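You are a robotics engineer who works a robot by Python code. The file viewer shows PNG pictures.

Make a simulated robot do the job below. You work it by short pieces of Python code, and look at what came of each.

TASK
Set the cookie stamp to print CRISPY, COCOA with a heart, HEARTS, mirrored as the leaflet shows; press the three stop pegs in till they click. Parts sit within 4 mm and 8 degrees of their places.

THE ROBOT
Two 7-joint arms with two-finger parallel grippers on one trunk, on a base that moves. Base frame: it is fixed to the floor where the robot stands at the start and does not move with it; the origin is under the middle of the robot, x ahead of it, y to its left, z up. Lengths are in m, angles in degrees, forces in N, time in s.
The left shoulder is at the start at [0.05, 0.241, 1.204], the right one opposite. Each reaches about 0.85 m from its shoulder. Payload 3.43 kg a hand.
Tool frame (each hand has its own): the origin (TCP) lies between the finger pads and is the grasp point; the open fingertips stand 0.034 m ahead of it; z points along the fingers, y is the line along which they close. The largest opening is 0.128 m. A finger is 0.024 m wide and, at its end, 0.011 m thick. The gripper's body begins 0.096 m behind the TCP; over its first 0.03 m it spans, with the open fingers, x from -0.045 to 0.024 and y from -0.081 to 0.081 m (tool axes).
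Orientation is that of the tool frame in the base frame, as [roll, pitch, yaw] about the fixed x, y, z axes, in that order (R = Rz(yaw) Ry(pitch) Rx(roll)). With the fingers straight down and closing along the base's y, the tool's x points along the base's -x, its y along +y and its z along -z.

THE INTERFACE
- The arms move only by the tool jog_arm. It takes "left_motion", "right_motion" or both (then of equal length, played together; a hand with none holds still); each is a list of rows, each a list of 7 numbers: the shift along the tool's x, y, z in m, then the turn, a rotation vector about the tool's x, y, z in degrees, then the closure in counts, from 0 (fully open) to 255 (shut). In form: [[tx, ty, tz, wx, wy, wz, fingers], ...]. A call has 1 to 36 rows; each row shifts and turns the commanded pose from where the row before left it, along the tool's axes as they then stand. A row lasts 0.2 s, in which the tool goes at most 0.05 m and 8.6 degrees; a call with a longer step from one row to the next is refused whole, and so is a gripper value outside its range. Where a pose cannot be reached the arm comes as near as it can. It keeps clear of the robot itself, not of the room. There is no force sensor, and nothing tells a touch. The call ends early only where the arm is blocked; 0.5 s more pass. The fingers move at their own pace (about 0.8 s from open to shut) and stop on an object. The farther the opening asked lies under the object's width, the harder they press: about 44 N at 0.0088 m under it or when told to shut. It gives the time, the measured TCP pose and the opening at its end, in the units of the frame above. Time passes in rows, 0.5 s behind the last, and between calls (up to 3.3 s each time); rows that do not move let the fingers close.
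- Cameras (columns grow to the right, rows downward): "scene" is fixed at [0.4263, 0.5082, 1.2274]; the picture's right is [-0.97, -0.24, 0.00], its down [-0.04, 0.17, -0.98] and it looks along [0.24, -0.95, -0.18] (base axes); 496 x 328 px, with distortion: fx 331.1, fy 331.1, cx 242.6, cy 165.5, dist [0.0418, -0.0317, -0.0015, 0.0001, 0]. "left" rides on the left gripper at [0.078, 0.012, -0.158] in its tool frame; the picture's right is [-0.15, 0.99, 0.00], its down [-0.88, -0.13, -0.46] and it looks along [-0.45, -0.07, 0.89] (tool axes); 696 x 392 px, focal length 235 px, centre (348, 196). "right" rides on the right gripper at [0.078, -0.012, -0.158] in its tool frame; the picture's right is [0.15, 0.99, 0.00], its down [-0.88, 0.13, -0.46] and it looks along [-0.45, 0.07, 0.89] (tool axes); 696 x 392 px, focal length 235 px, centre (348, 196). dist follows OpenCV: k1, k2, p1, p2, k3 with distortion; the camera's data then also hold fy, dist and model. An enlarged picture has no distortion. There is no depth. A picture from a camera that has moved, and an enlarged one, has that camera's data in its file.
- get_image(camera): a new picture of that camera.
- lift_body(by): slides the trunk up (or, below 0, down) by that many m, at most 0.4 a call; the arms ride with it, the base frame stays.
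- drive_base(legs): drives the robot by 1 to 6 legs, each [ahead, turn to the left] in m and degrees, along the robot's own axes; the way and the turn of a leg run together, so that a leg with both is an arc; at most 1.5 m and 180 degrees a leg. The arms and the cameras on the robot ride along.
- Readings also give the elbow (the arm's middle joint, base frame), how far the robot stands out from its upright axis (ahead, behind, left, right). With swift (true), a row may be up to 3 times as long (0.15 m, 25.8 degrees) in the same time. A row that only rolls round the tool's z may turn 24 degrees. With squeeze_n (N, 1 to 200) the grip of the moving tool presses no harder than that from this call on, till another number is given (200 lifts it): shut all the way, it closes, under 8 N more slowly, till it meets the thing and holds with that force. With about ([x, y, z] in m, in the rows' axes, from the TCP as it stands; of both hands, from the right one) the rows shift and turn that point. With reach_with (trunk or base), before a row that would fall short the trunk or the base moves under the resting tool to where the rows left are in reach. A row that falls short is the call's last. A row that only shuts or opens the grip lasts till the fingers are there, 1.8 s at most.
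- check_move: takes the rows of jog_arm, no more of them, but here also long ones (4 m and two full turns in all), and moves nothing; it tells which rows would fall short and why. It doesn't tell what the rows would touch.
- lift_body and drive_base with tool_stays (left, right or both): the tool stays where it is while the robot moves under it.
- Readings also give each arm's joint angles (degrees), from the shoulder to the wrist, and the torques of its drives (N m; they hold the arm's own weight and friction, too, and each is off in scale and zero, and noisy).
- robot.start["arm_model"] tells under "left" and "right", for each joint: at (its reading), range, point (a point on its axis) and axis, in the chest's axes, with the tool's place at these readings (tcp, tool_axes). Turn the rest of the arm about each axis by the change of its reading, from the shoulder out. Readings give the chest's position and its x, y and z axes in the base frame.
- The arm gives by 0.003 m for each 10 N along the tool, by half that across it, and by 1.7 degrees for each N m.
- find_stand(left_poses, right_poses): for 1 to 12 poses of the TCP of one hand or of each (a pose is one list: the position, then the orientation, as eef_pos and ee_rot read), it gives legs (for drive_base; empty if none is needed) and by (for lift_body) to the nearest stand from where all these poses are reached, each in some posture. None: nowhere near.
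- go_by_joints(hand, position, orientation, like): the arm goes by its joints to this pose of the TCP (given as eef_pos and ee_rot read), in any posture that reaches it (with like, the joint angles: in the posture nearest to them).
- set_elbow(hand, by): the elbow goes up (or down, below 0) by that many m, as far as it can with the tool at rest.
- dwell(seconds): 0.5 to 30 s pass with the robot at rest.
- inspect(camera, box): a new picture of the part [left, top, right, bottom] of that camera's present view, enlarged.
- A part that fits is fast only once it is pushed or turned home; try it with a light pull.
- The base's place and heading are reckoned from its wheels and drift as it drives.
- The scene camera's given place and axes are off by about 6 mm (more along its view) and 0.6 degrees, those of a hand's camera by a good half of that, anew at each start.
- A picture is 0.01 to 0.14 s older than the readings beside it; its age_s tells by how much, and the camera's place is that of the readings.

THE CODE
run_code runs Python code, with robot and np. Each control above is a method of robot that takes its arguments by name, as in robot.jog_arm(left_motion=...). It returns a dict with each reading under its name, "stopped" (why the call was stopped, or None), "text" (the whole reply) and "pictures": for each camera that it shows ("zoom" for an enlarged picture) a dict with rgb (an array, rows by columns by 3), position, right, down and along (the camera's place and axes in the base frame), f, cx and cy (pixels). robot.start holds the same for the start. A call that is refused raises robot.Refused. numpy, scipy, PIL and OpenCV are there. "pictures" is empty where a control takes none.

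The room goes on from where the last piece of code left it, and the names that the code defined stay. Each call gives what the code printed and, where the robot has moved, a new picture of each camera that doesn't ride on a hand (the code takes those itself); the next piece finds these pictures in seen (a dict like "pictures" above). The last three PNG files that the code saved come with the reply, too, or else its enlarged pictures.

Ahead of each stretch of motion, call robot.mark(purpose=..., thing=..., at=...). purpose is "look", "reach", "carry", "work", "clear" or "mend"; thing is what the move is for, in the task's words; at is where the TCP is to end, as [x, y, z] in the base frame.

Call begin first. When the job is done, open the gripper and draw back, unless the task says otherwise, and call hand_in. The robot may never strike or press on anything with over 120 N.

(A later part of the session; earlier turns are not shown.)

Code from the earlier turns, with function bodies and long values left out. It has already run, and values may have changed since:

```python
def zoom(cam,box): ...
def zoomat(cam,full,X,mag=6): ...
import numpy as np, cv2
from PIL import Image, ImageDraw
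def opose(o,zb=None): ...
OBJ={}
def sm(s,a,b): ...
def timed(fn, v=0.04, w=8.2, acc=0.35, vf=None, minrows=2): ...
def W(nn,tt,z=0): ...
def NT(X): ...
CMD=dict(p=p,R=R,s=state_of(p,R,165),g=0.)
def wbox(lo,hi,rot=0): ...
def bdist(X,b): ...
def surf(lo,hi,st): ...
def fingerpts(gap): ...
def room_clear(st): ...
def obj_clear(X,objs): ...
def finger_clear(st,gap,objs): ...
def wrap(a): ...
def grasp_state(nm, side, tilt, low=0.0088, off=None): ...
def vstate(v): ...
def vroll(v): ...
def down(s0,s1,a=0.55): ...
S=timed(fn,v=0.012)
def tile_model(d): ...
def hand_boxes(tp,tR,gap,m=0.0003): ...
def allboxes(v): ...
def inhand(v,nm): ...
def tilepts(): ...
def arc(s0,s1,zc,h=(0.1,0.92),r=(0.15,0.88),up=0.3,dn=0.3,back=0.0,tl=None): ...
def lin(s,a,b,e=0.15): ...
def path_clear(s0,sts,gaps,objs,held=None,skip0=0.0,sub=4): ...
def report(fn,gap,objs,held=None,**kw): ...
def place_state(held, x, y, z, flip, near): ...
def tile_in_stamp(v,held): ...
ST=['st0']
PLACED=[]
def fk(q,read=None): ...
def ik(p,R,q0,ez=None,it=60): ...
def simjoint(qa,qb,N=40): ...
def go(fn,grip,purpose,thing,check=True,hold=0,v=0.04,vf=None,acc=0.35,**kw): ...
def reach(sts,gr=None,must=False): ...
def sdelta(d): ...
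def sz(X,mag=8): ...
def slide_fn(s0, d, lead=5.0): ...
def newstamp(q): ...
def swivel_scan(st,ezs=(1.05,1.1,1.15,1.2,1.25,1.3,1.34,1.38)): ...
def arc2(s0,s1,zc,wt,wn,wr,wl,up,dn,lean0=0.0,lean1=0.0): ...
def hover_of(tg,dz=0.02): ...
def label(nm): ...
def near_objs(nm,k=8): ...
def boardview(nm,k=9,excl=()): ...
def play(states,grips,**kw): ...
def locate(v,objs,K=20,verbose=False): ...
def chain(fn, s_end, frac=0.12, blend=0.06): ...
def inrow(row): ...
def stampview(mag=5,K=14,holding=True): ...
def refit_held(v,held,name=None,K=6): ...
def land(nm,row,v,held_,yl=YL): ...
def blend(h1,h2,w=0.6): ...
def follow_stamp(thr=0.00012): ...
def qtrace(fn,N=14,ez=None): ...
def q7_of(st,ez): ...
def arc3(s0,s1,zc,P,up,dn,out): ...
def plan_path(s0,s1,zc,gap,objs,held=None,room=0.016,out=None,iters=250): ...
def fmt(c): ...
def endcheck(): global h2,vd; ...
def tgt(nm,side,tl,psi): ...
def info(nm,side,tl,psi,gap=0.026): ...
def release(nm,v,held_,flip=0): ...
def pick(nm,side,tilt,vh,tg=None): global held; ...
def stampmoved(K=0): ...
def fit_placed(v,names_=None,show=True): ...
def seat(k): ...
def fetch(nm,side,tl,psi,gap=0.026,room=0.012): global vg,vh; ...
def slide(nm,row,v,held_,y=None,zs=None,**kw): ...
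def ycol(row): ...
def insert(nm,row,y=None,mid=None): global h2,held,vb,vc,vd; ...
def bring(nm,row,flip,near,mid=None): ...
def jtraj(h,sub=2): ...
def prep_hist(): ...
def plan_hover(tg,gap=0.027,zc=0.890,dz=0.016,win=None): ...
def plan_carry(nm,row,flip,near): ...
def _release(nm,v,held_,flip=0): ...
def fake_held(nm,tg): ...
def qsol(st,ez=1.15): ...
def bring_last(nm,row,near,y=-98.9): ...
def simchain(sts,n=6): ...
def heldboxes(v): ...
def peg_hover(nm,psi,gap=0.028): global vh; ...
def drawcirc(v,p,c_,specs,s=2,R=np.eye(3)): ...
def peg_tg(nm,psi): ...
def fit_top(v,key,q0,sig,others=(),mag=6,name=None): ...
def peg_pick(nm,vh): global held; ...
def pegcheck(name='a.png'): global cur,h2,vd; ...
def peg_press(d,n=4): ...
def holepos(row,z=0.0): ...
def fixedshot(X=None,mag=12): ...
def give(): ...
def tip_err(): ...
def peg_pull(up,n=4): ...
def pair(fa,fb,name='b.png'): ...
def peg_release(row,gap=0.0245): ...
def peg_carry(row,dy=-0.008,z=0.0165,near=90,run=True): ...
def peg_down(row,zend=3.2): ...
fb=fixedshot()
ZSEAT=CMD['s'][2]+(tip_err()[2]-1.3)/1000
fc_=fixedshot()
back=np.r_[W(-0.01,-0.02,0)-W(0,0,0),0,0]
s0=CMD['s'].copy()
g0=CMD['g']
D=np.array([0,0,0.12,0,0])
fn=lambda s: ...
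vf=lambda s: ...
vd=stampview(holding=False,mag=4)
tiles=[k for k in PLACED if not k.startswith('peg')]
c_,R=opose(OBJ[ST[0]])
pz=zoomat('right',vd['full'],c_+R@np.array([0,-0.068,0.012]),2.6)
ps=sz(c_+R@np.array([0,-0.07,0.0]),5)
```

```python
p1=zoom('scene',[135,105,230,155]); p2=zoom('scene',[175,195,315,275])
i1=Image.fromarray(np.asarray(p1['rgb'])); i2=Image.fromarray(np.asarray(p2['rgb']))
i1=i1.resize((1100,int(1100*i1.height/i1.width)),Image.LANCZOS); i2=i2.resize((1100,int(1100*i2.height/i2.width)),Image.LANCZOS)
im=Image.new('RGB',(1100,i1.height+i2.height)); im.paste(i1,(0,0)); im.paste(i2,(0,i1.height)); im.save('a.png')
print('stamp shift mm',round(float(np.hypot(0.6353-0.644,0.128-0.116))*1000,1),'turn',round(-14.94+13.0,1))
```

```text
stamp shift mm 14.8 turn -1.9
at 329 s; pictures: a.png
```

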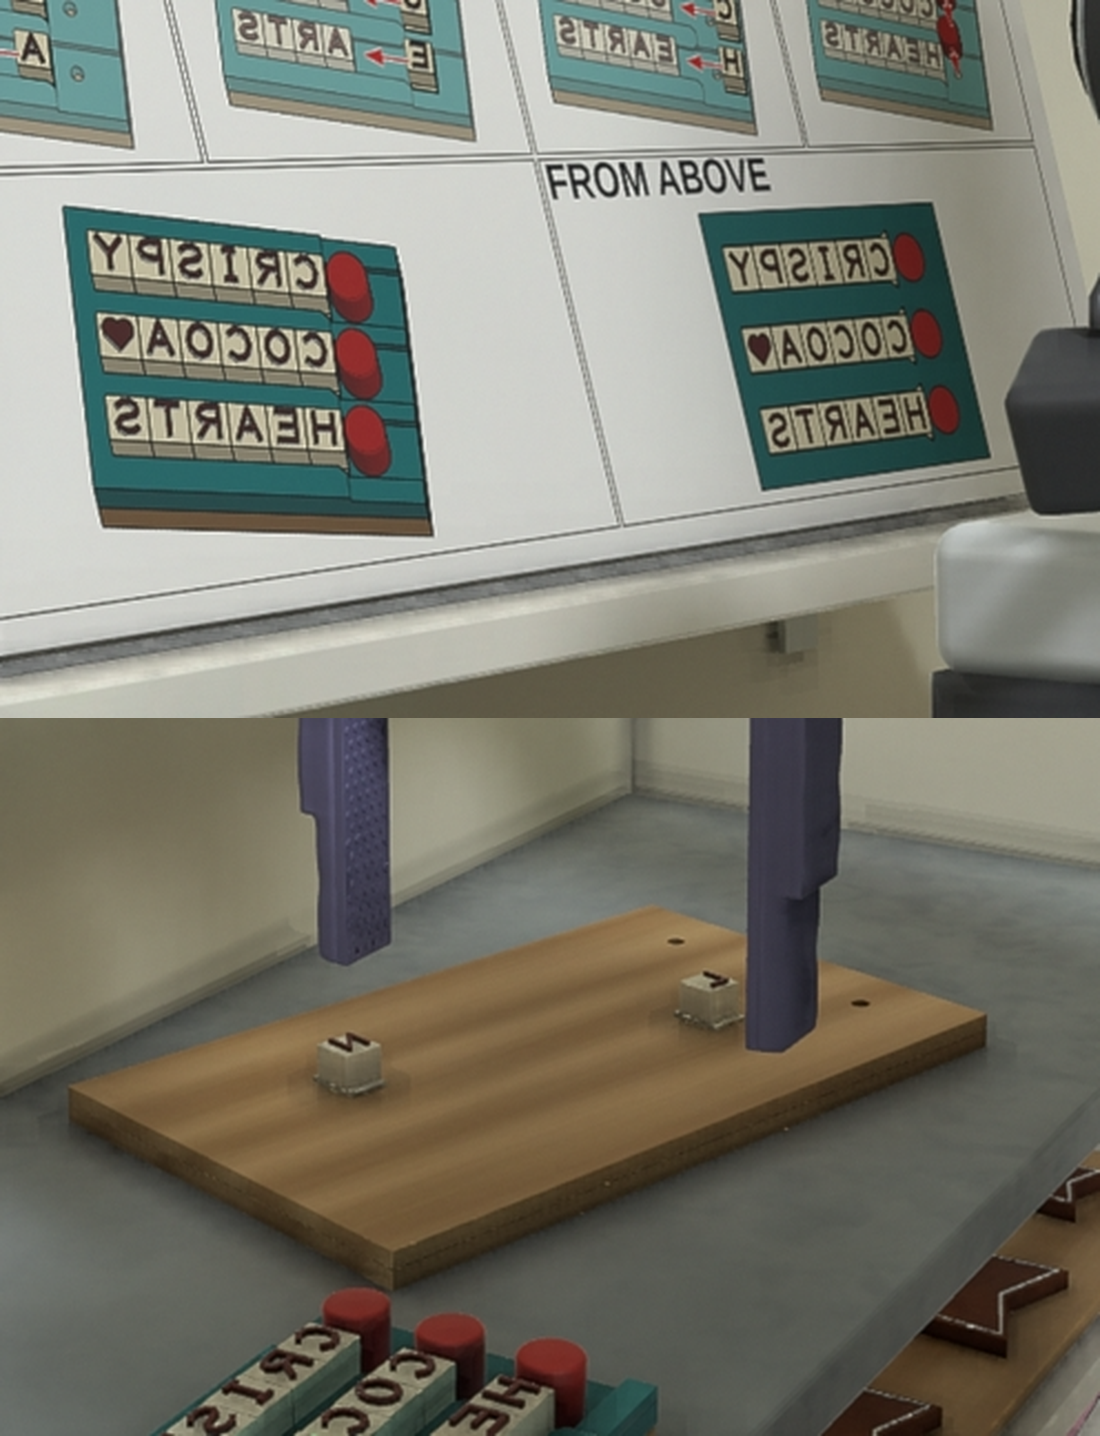

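Request:
hand_in()

```text
Handed in.
```

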